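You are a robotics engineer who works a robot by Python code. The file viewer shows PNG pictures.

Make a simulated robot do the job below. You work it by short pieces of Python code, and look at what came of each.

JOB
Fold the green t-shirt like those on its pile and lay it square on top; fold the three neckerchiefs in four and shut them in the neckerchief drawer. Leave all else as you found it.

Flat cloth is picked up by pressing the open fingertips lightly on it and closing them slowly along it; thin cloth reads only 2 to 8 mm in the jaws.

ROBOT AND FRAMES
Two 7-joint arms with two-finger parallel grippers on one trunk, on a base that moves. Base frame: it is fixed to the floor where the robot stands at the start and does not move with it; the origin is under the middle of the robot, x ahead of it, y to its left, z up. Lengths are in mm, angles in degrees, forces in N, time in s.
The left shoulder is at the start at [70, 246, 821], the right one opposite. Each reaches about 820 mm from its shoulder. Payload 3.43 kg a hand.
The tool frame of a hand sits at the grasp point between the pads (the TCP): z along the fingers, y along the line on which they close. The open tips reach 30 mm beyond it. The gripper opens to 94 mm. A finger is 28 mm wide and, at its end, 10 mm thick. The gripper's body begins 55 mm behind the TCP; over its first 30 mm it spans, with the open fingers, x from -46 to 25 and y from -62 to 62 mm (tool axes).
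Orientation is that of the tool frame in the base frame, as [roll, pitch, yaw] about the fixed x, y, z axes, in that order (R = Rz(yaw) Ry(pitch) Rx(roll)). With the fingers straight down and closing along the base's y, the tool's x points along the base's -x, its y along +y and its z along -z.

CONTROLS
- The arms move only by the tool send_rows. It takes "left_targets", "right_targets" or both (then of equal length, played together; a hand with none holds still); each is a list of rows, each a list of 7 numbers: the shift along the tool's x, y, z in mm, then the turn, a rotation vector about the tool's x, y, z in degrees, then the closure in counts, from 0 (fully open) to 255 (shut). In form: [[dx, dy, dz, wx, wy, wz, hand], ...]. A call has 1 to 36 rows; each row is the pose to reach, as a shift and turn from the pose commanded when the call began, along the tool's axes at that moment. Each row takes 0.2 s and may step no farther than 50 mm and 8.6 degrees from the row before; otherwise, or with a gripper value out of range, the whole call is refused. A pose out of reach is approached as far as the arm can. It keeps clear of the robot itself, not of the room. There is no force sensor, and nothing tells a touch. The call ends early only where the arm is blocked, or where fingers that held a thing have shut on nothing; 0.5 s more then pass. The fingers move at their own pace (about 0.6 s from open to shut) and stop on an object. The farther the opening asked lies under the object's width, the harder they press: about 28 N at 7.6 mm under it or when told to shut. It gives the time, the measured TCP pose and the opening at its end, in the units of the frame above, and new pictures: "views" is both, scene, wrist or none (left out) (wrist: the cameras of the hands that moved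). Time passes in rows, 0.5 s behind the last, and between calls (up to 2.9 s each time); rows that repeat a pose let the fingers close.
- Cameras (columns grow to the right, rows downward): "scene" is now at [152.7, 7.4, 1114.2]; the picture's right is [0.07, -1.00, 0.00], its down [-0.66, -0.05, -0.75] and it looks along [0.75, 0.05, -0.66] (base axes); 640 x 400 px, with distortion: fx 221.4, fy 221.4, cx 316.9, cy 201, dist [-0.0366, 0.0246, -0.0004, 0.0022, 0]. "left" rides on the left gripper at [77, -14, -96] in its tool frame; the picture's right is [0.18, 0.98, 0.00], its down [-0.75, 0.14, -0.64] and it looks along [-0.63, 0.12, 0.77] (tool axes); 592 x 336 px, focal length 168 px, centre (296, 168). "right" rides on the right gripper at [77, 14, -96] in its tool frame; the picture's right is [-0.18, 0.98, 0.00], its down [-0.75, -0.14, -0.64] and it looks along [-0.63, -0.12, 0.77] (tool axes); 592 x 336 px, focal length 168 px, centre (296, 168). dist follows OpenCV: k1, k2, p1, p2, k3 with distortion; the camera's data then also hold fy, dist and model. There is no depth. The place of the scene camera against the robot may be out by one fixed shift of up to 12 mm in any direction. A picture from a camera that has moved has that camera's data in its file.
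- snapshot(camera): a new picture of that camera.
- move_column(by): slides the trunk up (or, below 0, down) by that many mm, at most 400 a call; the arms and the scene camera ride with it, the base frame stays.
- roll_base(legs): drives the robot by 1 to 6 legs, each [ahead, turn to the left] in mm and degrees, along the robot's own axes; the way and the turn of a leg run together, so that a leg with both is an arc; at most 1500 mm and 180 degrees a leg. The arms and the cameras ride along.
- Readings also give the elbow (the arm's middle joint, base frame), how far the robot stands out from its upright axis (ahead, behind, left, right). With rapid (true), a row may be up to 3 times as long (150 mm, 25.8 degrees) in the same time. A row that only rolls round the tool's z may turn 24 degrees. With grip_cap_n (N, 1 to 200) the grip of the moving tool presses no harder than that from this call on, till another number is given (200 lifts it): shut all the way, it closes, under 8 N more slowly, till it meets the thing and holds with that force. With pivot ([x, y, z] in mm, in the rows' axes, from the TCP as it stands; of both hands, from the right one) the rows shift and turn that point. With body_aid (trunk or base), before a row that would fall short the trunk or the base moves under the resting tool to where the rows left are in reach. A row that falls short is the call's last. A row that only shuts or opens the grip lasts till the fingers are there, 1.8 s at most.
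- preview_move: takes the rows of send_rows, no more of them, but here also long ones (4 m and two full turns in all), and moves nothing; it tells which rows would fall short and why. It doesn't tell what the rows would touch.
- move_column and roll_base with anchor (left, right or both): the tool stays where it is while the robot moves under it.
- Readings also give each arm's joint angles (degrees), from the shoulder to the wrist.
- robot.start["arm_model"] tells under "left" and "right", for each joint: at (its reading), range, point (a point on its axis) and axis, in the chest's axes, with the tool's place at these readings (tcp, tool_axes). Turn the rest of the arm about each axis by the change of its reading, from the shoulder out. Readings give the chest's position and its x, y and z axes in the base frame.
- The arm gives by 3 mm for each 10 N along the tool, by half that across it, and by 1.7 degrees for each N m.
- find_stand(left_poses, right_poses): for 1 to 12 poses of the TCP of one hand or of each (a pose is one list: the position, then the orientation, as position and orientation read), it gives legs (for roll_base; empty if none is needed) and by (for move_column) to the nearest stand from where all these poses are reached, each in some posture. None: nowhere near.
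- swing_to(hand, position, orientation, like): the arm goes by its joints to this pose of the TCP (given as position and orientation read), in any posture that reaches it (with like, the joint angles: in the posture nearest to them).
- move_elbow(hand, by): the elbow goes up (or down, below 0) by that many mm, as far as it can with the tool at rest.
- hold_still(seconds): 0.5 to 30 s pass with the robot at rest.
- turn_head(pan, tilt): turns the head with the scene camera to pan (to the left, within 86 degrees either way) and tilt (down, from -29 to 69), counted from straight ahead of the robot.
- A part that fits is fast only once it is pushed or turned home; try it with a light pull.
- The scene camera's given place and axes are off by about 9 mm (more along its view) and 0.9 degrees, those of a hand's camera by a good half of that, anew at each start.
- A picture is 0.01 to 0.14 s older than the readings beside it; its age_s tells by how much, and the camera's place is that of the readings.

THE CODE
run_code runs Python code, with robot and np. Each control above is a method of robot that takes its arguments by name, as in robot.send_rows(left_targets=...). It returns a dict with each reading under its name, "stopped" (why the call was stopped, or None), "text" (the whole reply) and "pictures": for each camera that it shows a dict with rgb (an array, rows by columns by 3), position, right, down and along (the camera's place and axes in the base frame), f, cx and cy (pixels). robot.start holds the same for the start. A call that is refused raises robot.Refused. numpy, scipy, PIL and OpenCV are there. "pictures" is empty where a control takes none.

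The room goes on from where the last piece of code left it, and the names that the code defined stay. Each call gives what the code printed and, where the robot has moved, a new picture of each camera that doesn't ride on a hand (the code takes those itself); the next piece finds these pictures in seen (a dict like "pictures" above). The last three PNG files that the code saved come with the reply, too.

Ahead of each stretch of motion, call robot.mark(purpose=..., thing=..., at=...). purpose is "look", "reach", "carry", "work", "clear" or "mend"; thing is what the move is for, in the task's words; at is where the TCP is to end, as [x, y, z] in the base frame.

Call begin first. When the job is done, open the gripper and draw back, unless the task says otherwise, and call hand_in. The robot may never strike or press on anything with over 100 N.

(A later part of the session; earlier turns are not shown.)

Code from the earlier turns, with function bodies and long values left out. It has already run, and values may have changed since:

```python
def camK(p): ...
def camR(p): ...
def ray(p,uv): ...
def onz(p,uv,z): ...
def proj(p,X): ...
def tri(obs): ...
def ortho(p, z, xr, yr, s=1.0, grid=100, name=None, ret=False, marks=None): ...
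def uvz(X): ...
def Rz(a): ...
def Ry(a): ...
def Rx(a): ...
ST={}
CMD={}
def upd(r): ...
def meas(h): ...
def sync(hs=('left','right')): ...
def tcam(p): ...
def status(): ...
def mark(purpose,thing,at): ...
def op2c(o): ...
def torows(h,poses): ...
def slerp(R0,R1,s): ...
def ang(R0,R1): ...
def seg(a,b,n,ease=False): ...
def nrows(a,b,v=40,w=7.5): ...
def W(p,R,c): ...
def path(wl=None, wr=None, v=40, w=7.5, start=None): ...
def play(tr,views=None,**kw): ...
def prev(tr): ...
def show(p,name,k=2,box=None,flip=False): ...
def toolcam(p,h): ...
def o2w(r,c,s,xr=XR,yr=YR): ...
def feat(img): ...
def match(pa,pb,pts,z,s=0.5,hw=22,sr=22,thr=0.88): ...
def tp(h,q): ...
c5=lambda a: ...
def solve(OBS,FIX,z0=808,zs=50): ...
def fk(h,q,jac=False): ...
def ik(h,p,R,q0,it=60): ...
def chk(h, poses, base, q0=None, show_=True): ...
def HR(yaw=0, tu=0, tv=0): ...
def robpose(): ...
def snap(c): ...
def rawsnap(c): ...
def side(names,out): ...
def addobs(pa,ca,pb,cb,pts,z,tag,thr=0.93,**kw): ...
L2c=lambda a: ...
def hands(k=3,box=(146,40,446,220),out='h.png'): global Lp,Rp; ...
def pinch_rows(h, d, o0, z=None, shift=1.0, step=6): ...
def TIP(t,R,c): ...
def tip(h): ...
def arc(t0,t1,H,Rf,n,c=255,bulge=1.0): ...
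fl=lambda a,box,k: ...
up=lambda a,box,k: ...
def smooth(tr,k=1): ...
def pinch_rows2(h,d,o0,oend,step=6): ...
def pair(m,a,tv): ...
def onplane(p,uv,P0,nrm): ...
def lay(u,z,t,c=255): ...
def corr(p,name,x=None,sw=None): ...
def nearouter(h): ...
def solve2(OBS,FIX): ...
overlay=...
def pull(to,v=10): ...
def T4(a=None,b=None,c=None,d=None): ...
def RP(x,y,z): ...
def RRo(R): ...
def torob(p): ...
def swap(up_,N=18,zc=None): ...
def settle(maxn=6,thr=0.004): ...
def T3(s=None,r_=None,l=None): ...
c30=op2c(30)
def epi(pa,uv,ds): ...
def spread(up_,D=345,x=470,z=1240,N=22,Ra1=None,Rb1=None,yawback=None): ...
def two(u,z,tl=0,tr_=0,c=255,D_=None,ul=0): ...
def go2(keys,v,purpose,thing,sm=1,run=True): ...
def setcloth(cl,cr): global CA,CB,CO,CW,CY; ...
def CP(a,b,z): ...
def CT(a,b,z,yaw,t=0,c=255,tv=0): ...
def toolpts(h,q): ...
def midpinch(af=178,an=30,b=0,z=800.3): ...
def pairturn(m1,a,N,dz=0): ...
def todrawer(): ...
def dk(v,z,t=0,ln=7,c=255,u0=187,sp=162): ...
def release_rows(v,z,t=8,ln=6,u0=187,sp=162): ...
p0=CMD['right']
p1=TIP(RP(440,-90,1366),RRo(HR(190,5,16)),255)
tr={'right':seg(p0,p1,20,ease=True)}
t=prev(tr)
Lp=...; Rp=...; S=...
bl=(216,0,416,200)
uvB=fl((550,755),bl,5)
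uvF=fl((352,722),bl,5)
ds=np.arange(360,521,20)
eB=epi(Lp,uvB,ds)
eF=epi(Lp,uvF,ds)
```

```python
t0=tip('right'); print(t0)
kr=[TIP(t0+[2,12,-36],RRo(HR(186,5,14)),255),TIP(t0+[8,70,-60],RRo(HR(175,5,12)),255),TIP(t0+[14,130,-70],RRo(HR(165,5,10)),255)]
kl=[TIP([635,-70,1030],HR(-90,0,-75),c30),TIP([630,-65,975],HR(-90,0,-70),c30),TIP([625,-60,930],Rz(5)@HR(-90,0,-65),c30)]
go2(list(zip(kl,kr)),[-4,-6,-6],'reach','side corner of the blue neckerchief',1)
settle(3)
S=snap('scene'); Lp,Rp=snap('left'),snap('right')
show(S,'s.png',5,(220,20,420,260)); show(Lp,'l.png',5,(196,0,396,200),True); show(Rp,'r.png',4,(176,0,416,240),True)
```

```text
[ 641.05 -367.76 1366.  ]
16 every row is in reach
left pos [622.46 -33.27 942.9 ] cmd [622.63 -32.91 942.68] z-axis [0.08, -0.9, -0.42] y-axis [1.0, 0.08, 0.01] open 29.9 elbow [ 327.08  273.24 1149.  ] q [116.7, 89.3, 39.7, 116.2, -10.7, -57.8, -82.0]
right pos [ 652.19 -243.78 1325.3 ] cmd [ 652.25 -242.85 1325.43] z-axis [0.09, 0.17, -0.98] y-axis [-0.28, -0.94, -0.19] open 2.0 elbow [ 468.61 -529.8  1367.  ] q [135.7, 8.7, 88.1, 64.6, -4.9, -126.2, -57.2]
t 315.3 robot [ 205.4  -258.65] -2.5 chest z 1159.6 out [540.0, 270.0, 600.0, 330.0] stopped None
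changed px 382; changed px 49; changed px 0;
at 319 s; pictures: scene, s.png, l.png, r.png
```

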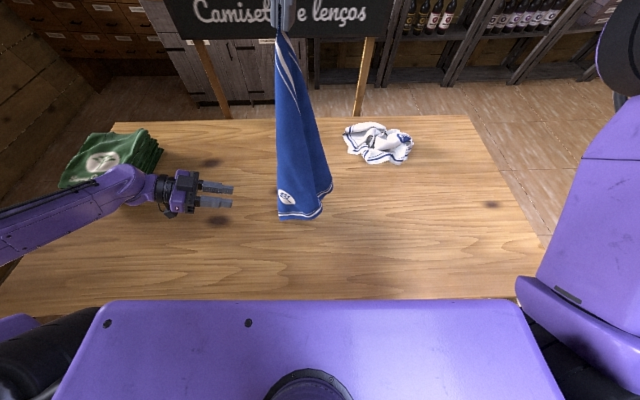

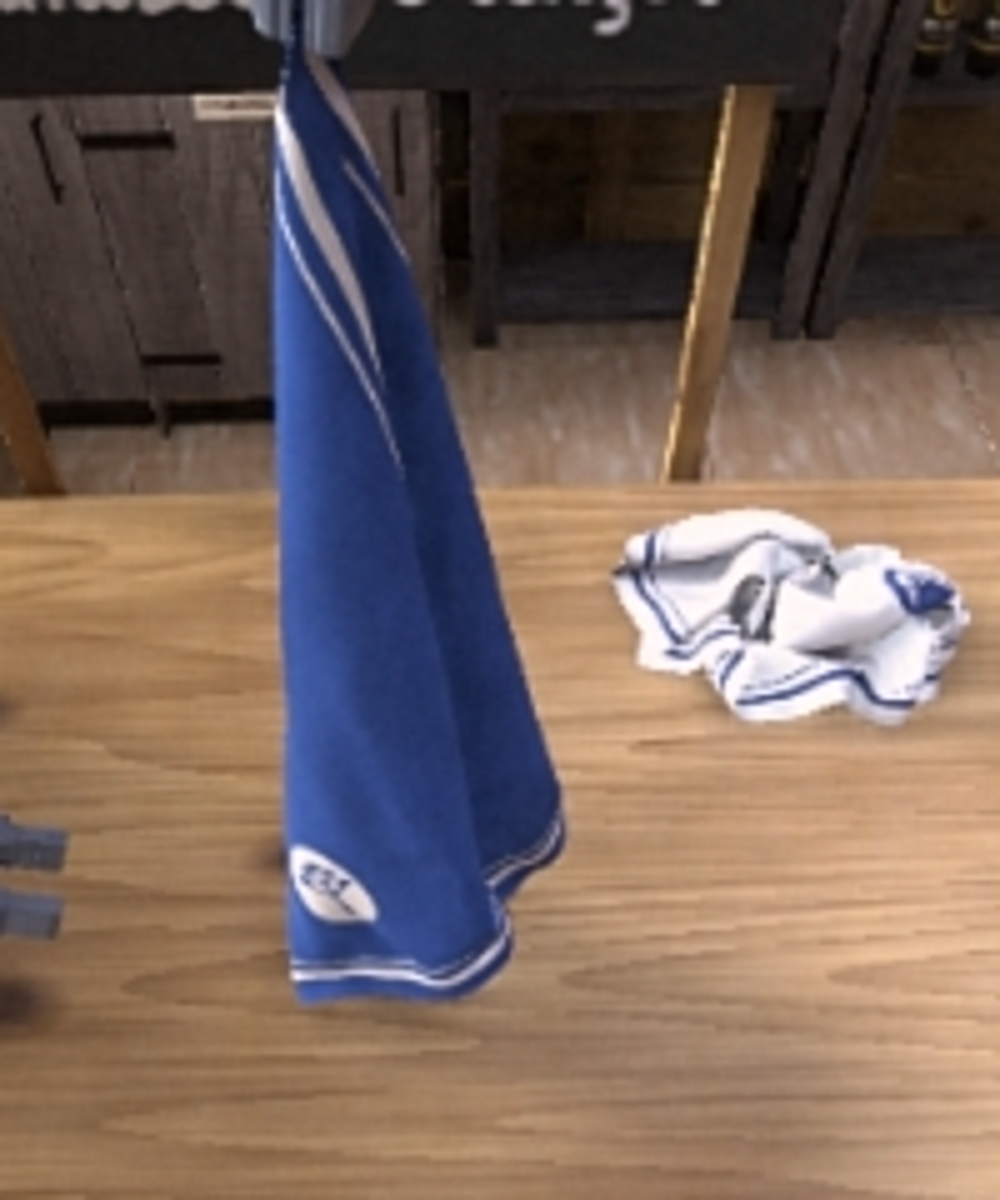

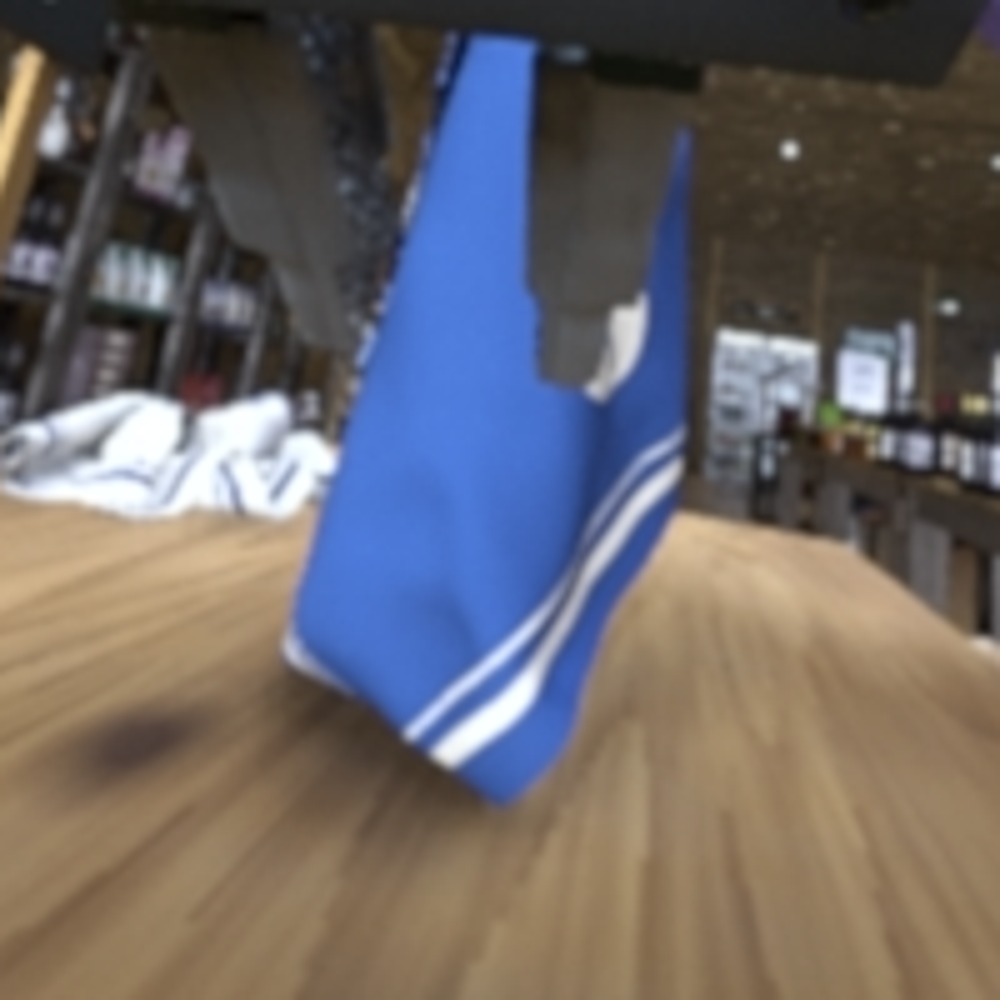

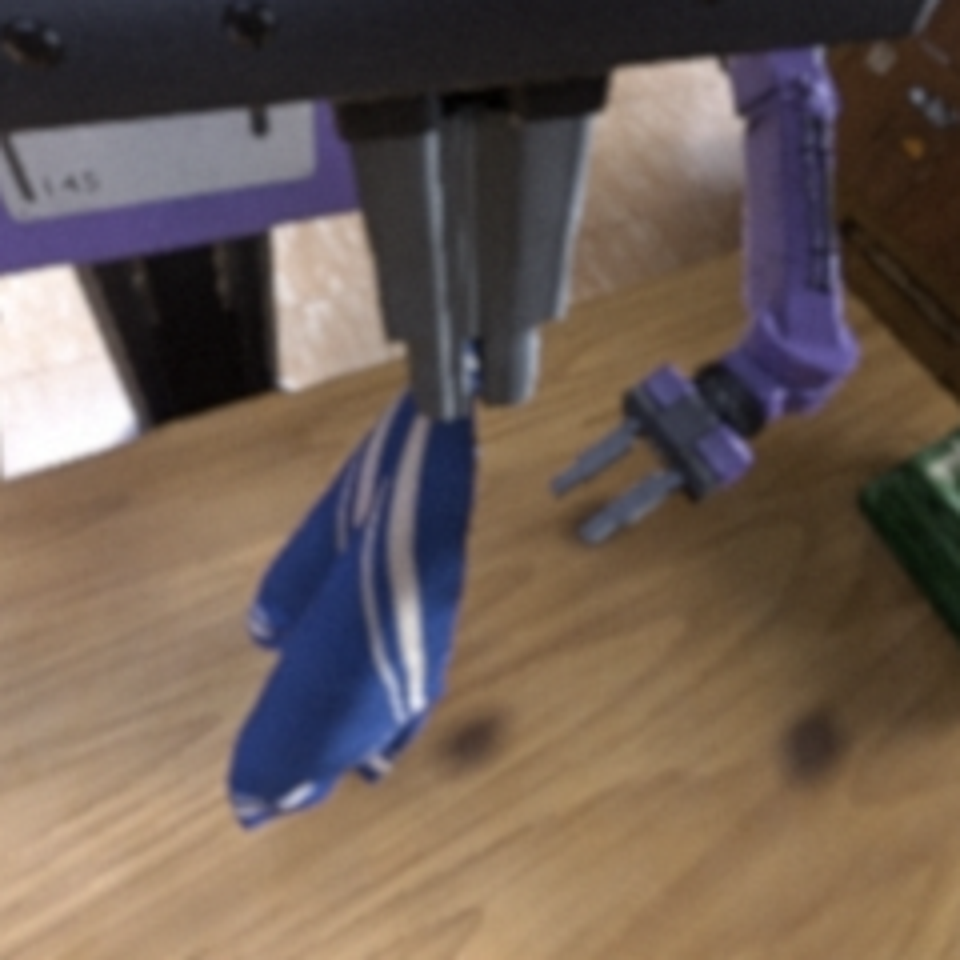

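```python
br=(286,20,366,110); bl=(296,70,376,170)
show(Rp,'r.png',10,br,True); show(Lp,'l.png',10,bl,True)
uvB=fl((440,705),(176,0,416,240),4)
ds=np.arange(440,561,15); eB=epi(Rp,uvB,ds); print(np.c_[ds,eB].round())
overlay(Lp,eB,'l2.png',10,bl,True); side(['l.png','l2.png'],'l3.png')
```

```text
[[ 440.  695. -212.  987.]
 [ 455.  694. -209.  972.]
 [ 470.  693. -206.  957.]
 [ 485.  692. -204.  943.]
 [ 500.  692. -201.  928.]
 [ 515.  691. -198.  913.]
 [ 530.  690. -195.  899.]
 [ 545.  689. -192.  884.]
 [ 560.  689. -189.  869.]]
at 319 s; pictures: r.png, l3.png
```

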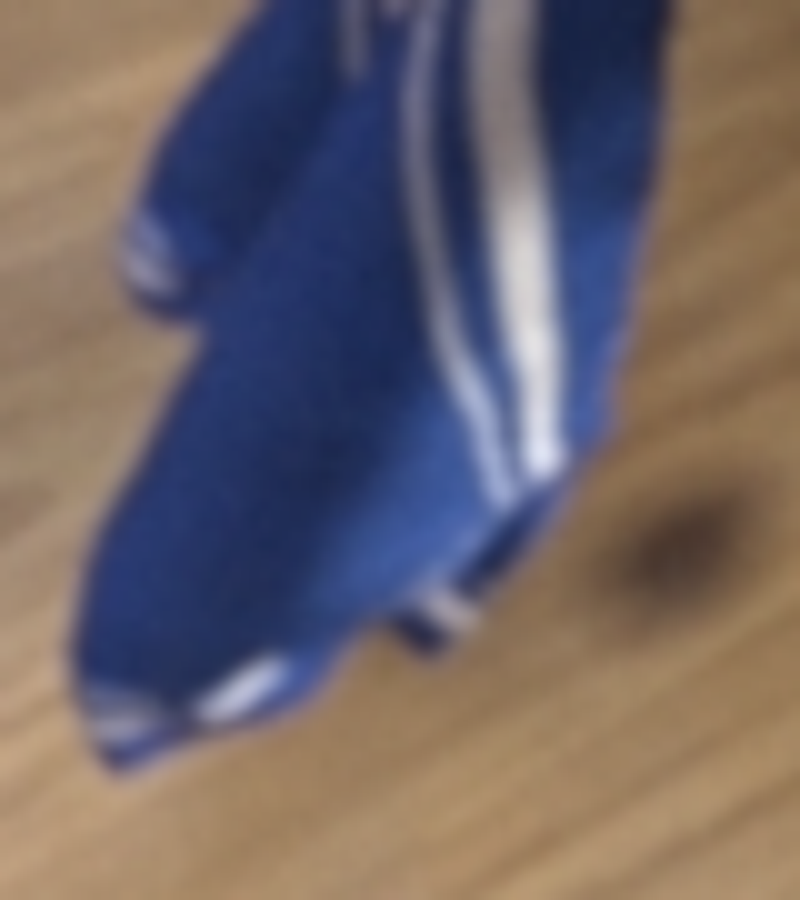

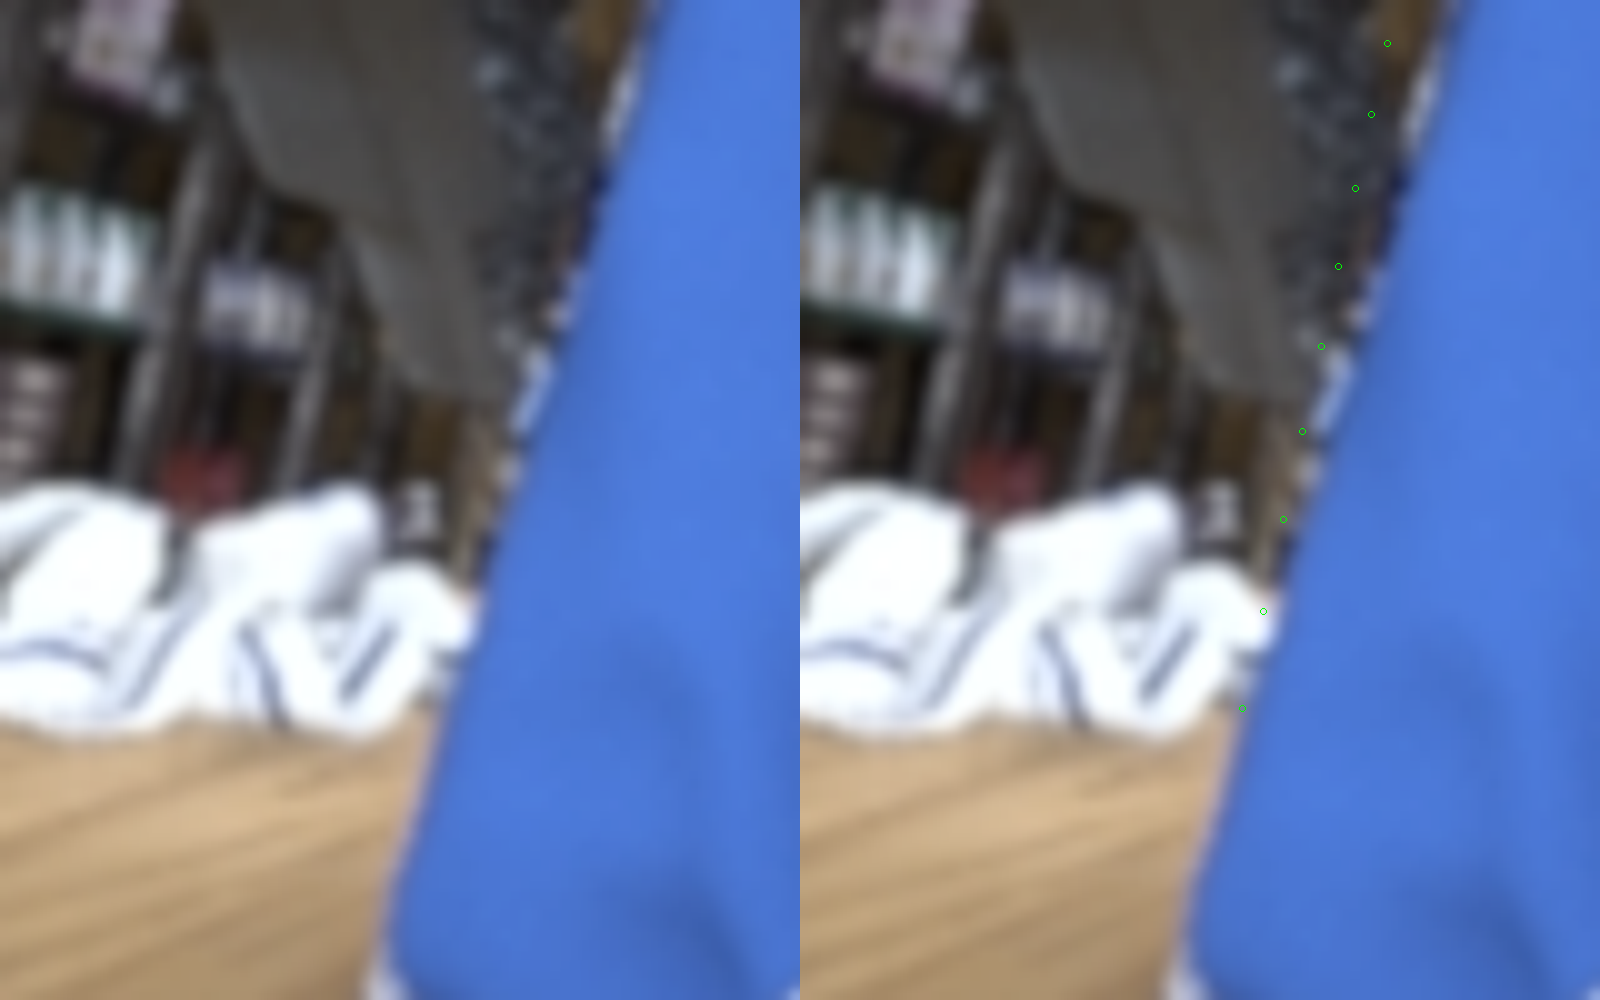

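```python
tr=path([TIP([702,-105,922],Rz(-3)@HR(-90,0,-65),c30)],None,v=22); print(prev(tr))
mark('reach','side corner of the blue neckerchief',tr['left'][-1][0]); play(tr)
S=snap('scene'); Lp,Rp=snap('left'),snap('right')
bl=(216,20,396,200); show(Lp,'l.png',6,bl,True); show(Rp,'r.png',8,(236,0,386,130),True)
```

```text
every row is in reach
at 321 s; pictures: scene, l.png, r.png
```

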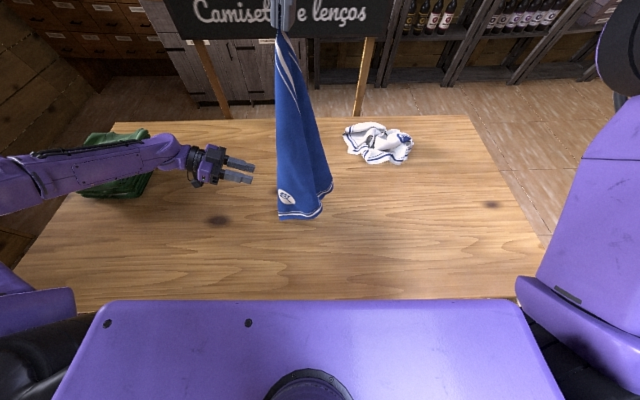

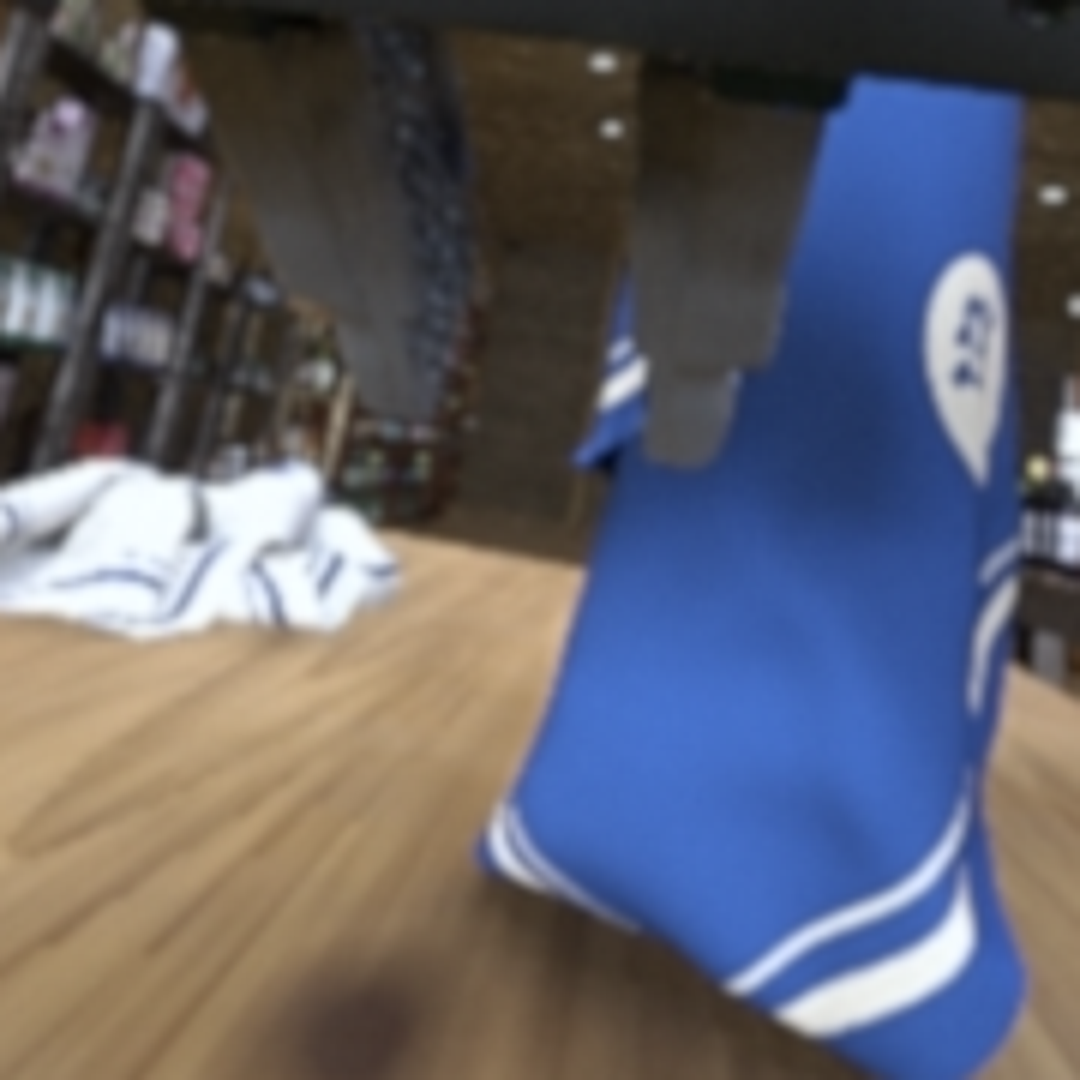

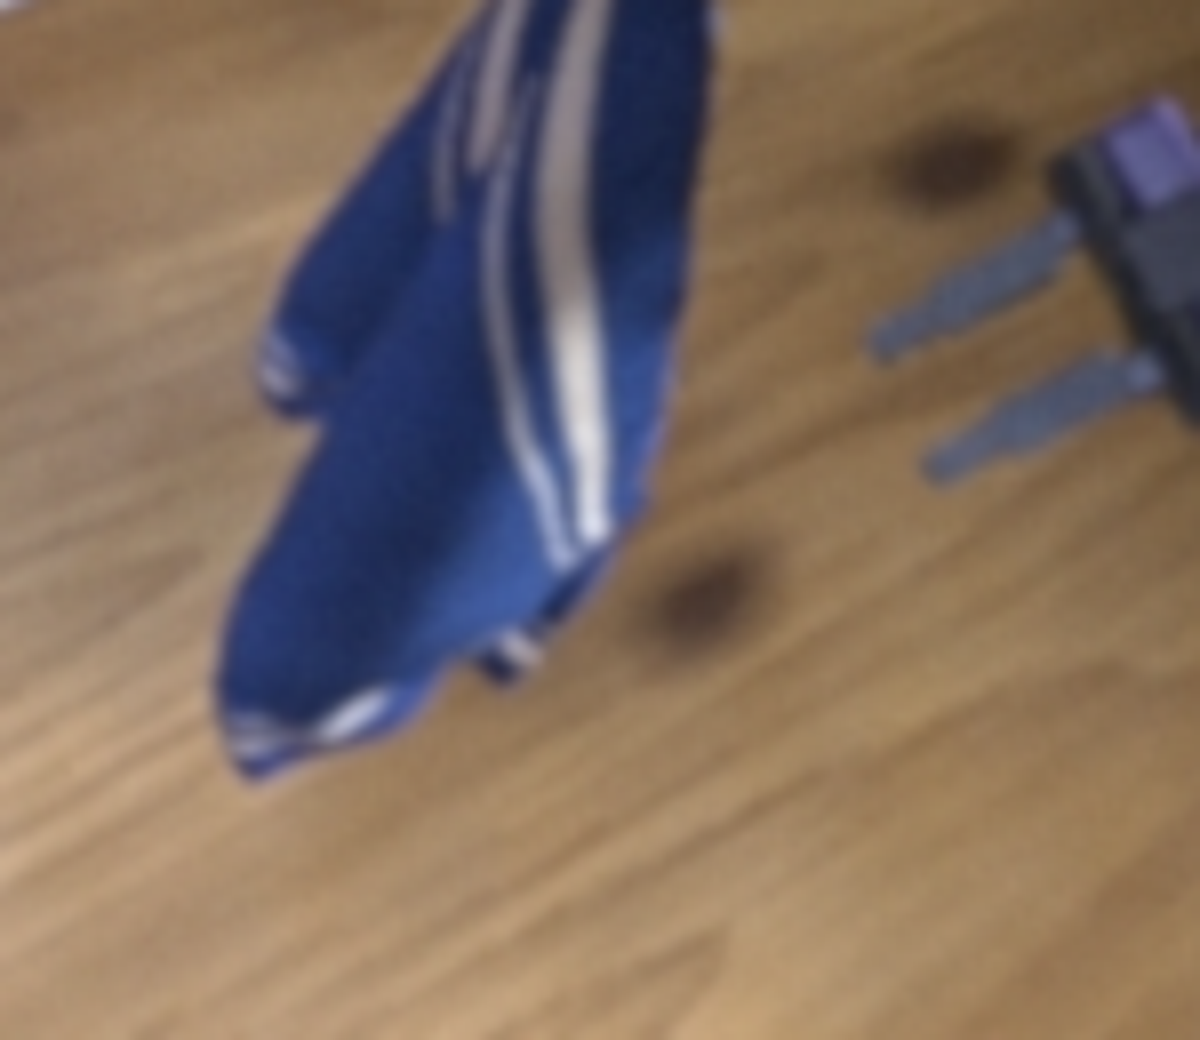

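```python
print(tri([(Rp,fl((255,775),(236,0,386,130),8)),(Lp,fl((580,460),bl,6))]))
L1=Lp
tr=path([TIP([692,-125,925],Rz(-6)@HR(-90,0,-65),op2c(56))],None,v=-2); print(prev(tr))
mark('reach','side corner of the blue neckerchief',tr['left'][-1][0]); play(tr)
S=snap('scene'); Lp,Rp=snap('left'),snap('right')
bl=(246,60,366,180); show(Lp,'l.png',9,bl,True); show(L1,'l1.png',9,bl,True)
```

```text
(array([ 700.81, -322.43,  906.19]), [array([-0.7, -2.4]), array([-2.3, -0.3])])
every row is in reach
at 322 s; pictures: scene, l.png, l1.png
```

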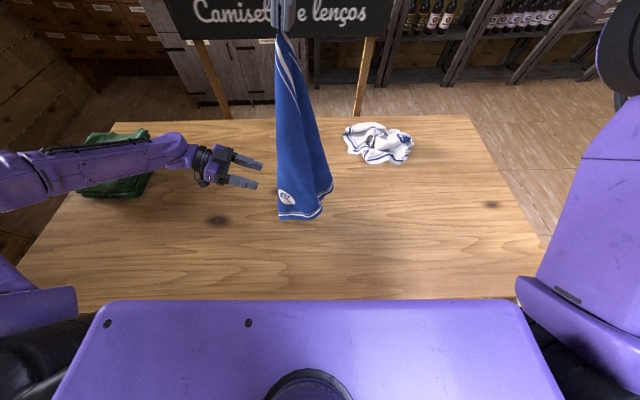

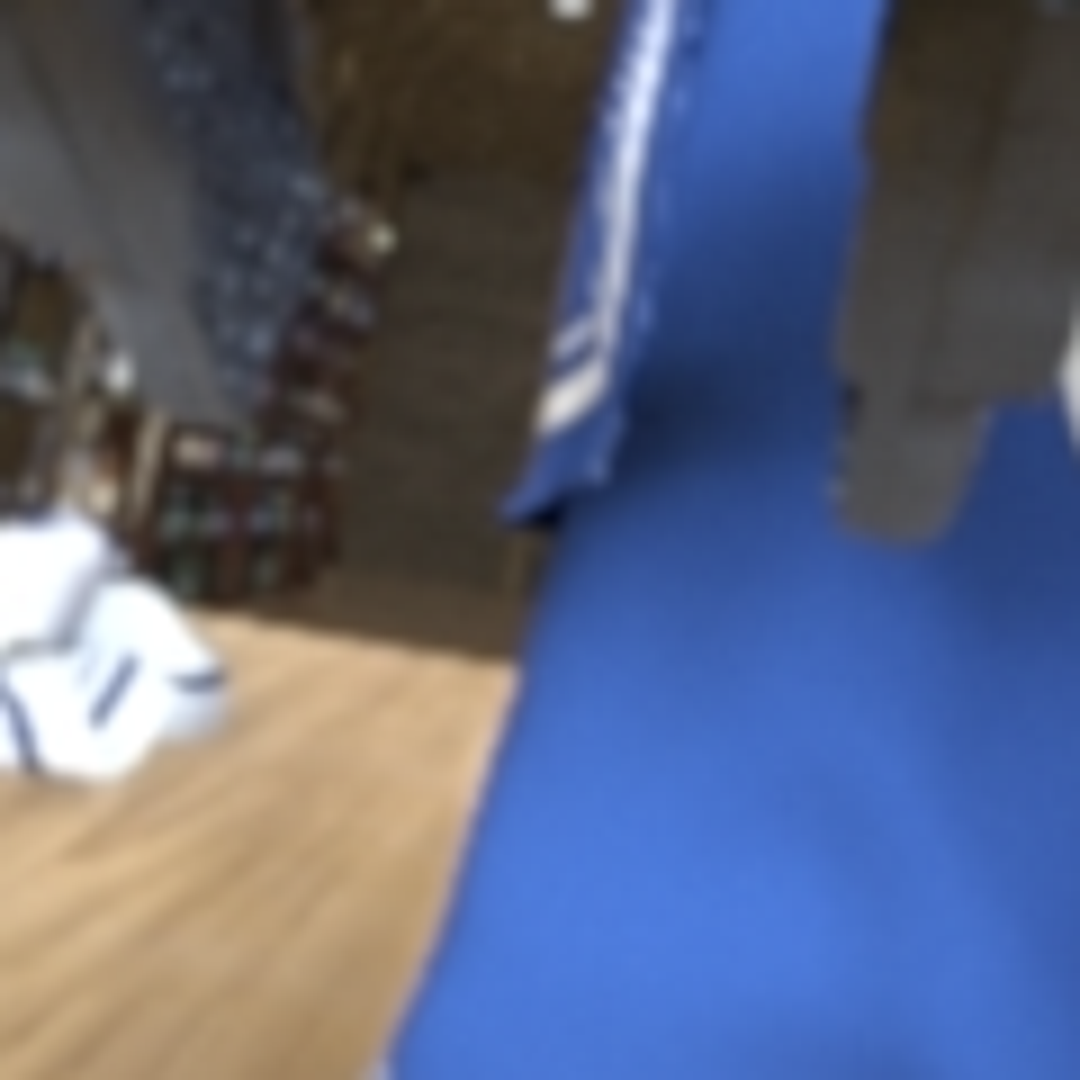

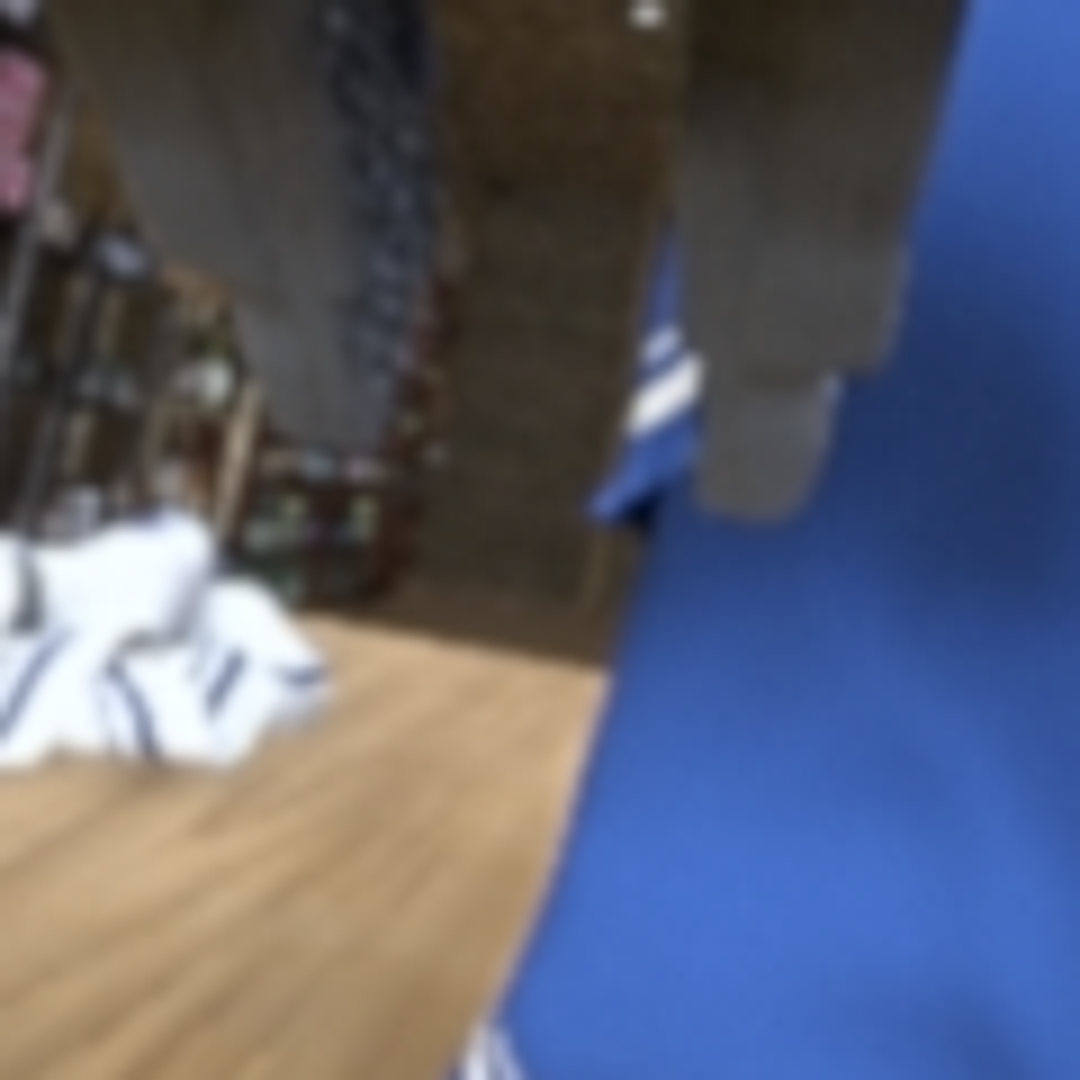

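```python
uvB=fl((605,483),bl,9); ds=np.arange(180,300,10); eB=epi(Lp,uvB,ds)
F=np.array([701,-322,906.]); print(np.c_[ds,eB,np.linalg.norm(eB-tip('right'),axis=1),np.linalg.norm(eB-F,axis=1)].round())
print(tri([(Lp,fl((505,515),bl,9)),(L1,fl((592,512),bl,9))]))
print(tri([(Lp,fl((605,385),bl,9)),(L1,fl((700,378),bl,9))]))
overlay(Rp,eB,'r.png',8,(236,0,386,130),True)
```

```text
[[ 180.  686. -152.  914.  393.  171.]
 [ 190.  686. -162.  914.  390.  161.]
 [ 200.  685. -172.  914.  389.  151.]
 [ 210.  685. -182.  914.  387.  141.]
 [ 220.  685. -192.  914.  386.  131.]
 [ 230.  685. -202.  914.  384.  121.]
 [ 240.  685. -212.  915.  383.  111.]
 [ 250.  685. -222.  915.  383.  102.]
 [ 260.  685. -232.  915.  382.   92.]
 [ 270.  685. -242.  915.  382.   82.]
 [ 280.  685. -252.  915.  382.   72.]
 [ 290.  685. -262.  915.  383.   63.]]
(array([ 708.83, -363.07,  904.49]), [array([0.4, 0.2]), array([-0.3, -0.2])])
(array([ 687.53, -111.35,  922.4 ]), [array([0.4, 0.3]), array([-0.3, -0.3])])
at 322 s; pictures: r.png
```

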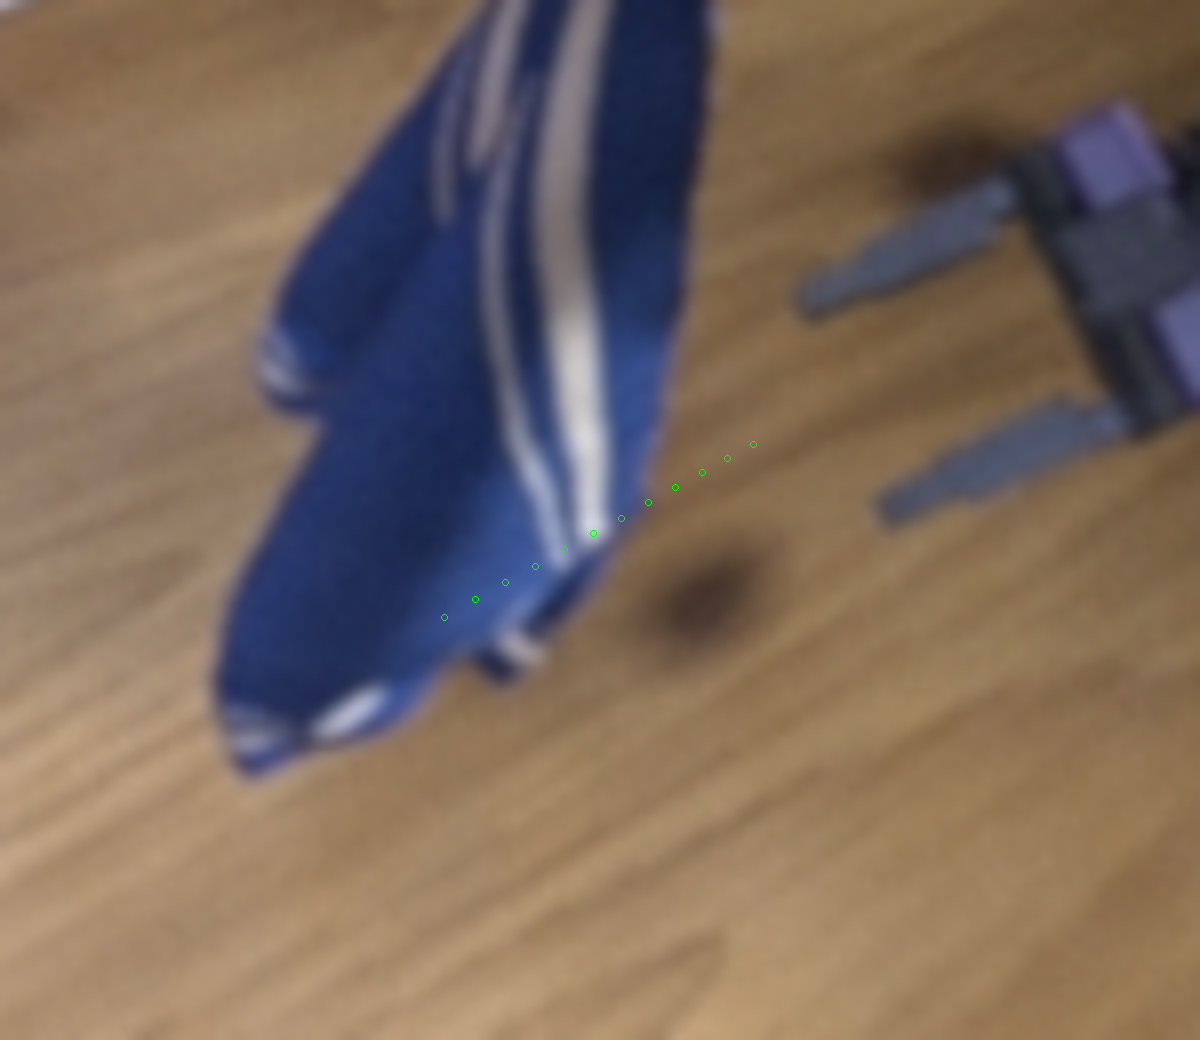

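```python
t0=tip('right'); R0=CMD['right'][1]
kr=[TIP(t0+[12,0,-22],R0,255),TIP(t0+[55,0,-26],RRo(HR(165,10,10)),255)]
kl=[TIP([700,-125,908],Rz(-6)@HR(-90,0,-62),op2c(56)),TIP([738,-130,902],Rz(-10)@HR(-90,0,-60),op2c(56))]
go2(list(zip(kl,kr)),[-3,-6],'reach','side corner of the blue neckerchief',1)
settle(2)
S=snap('scene'); Lp,Rp=snap('left'),snap('right')
bl=(226,30,386,190); show(Lp,'l.png',6,bl,True); show(Rp,'r.png',7,(236,0,386,140),True); show(S,'s.png',5,(220,20,420,260))
```

```text
9 every row is in reach
left pos [ 742.81 -104.57  917.2 ] cmd [ 742.51 -104.41  917.  ] z-axis [-0.15, -0.85, -0.5] y-axis [0.98, -0.17, -0.0] open 55.9 elbow [ 504.23  176.58 1177.  ] q [100.0, 47.8, 49.9, 81.2, 13.8, -70.2, -90.9]
right pos [ 704.45 -242.95 1299.4 ] cmd [ 704.7  -242.74 1299.1 ] z-axis [0.18, 0.16, -0.97] y-axis [-0.26, -0.94, -0.21] open 2.0 elbow [ 487.83 -520.71 1346.  ] q [130.2, 6.8, 88.8, 60.9, -17.7, -120.9, -65.1]
t 324.4 robot [ 205.4  -258.65] -2.5 chest z 1159.1 out [600.0, 270.0, 520.0, 320.0] stopped None
changed px 116; changed px 9;
at 328 s; pictures: scene, l.png, r.png, s.png
```

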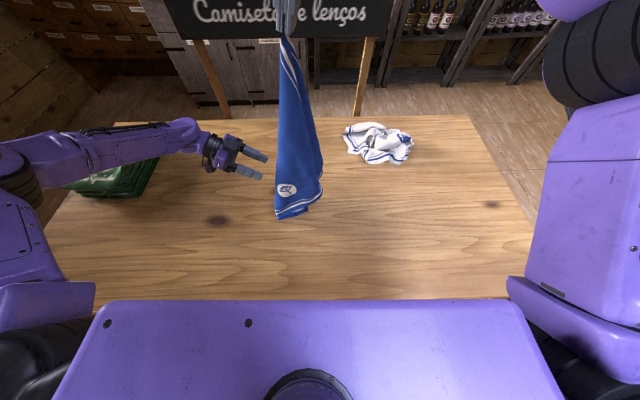

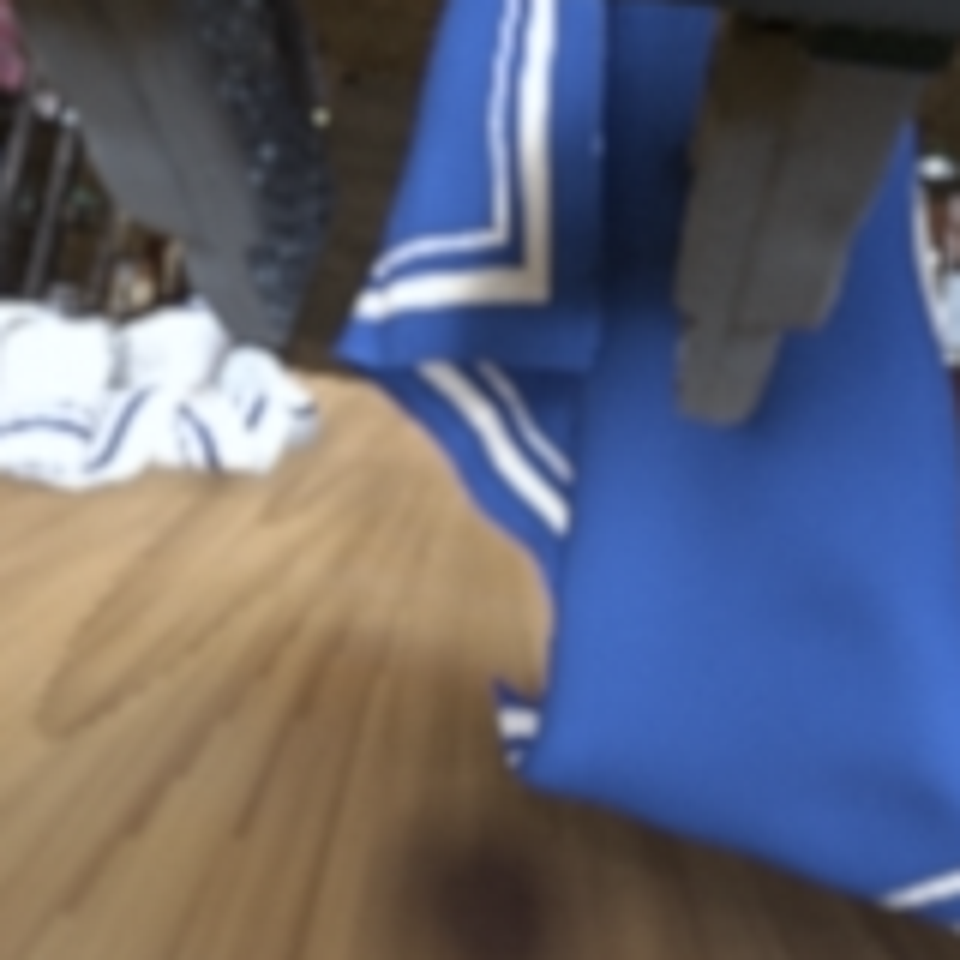

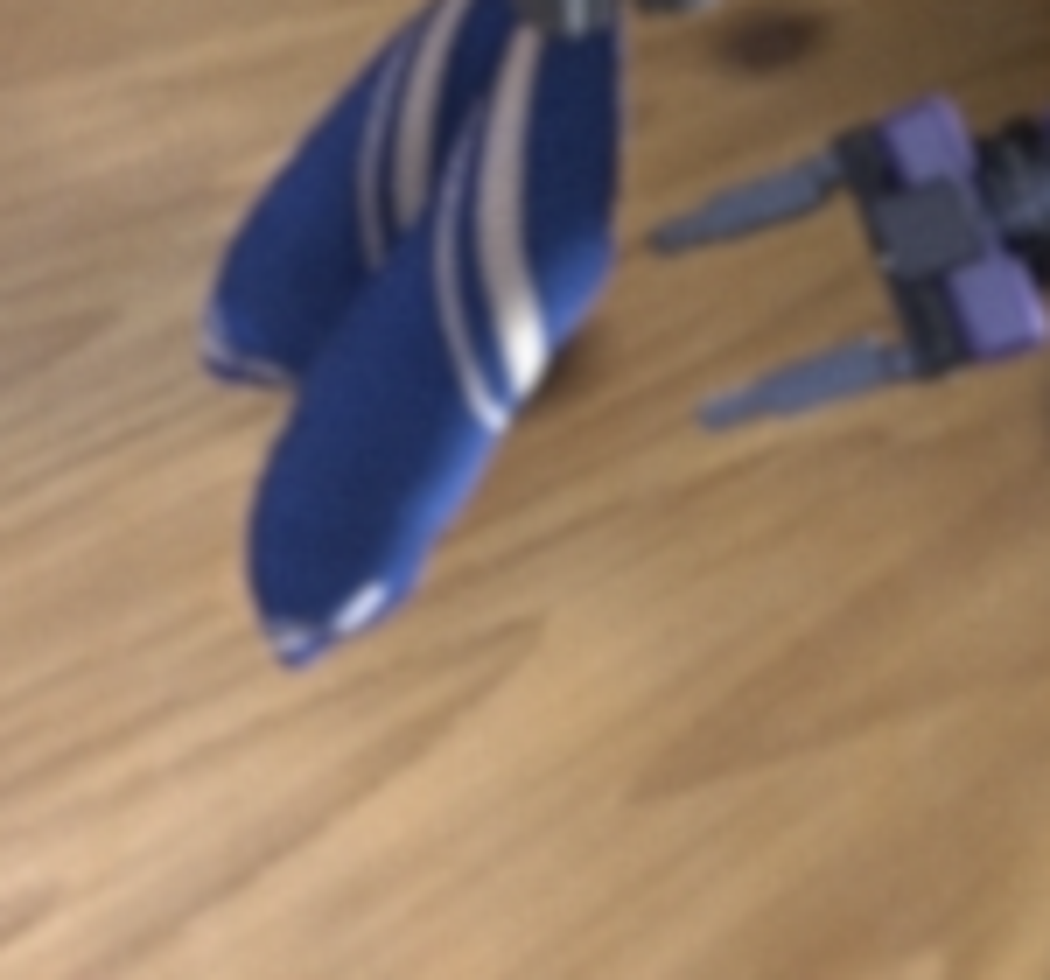

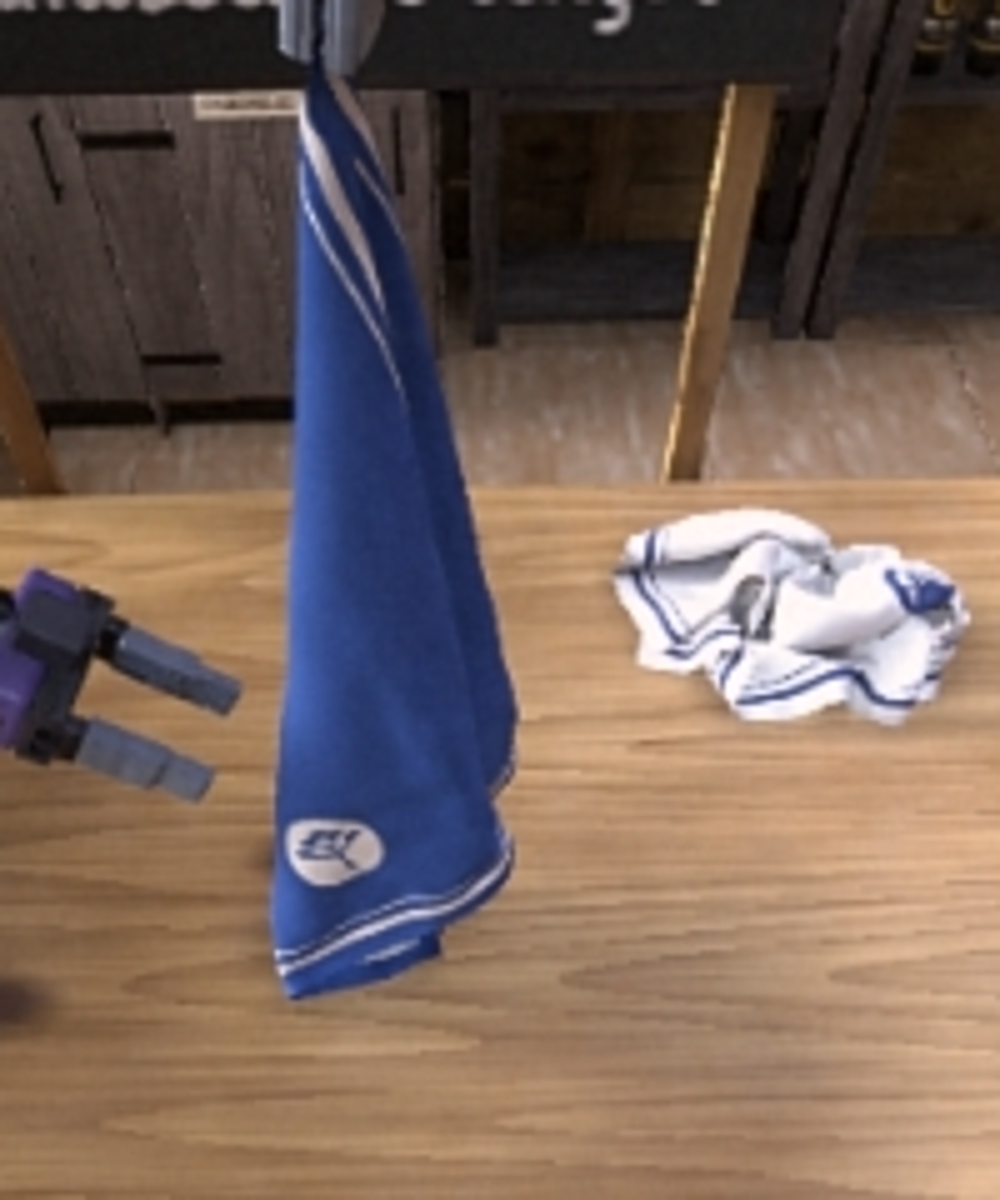

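```python
br=(236,0,386,140)
F,e=tri([(Rp,fl((292,662),br,7)),(Lp,fl((336,355),bl,6))]); print('F',F,e)
uvB=fl((592,368),bl,6); ds=np.arange(190,300,10); eB=epi(Lp,uvB,ds)
eS=epi(Lp,fl((548,302),bl,6),ds)
print(np.c_[ds,eB,eS,np.linalg.norm(eB-tip('right'),axis=1),np.linalg.norm(eB-F,axis=1)].round())
overlay(Rp,eB,'r.png',7,br,True)
print(Lp['position'])
# lobe corner on table
print(onz(Lp,fl((525,780),bl,6),803),onz(Lp,fl((497,680),bl,6),803),onz(Lp,fl((900,915),bl,6),803))
show(Lp,'l.png',12,(256,90,336,190),True)
```

```text
F [ 775.22 -297.56  877.04] [array([-0.4, -1.1]), array([-1.4, -0.2])]
[[ 190.  717. -165.  893.  727. -166.  903.  384.  146.]
 [ 200.  716. -175.  892.  726. -176.  903.  383.  137.]
 [ 210.  714. -185.  892.  725. -186.  903.  382.  129.]
 [ 220.  713. -194.  891.  724. -196.  903.  381.  121.]
 [ 230.  712. -204.  891.  724. -206.  903.  381.  114.]
 [ 240.  710. -214.  890.  723. -216.  903.  381.  106.]
 [ 250.  709. -224.  889.  722. -226.  903.  381.  100.]
 [ 260.  708. -234.  889.  721. -236.  903.  381.   94.]
 [ 270.  706. -244.  888.  720. -246.  903.  382.   88.]
 [ 280.  705. -254.  888.  719. -256.  903.  382.   84.]
 [ 290.  704. -264.  887.  718. -266.  903.  384.   80.]]
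[743.1   23.21 902.58]
[ 711.94 -210.98  803.  ] [ 716.09 -265.54  803.  ] [ 643.34 -178.81  803.  ]
at 328 s; pictures: r.png, l.png
```

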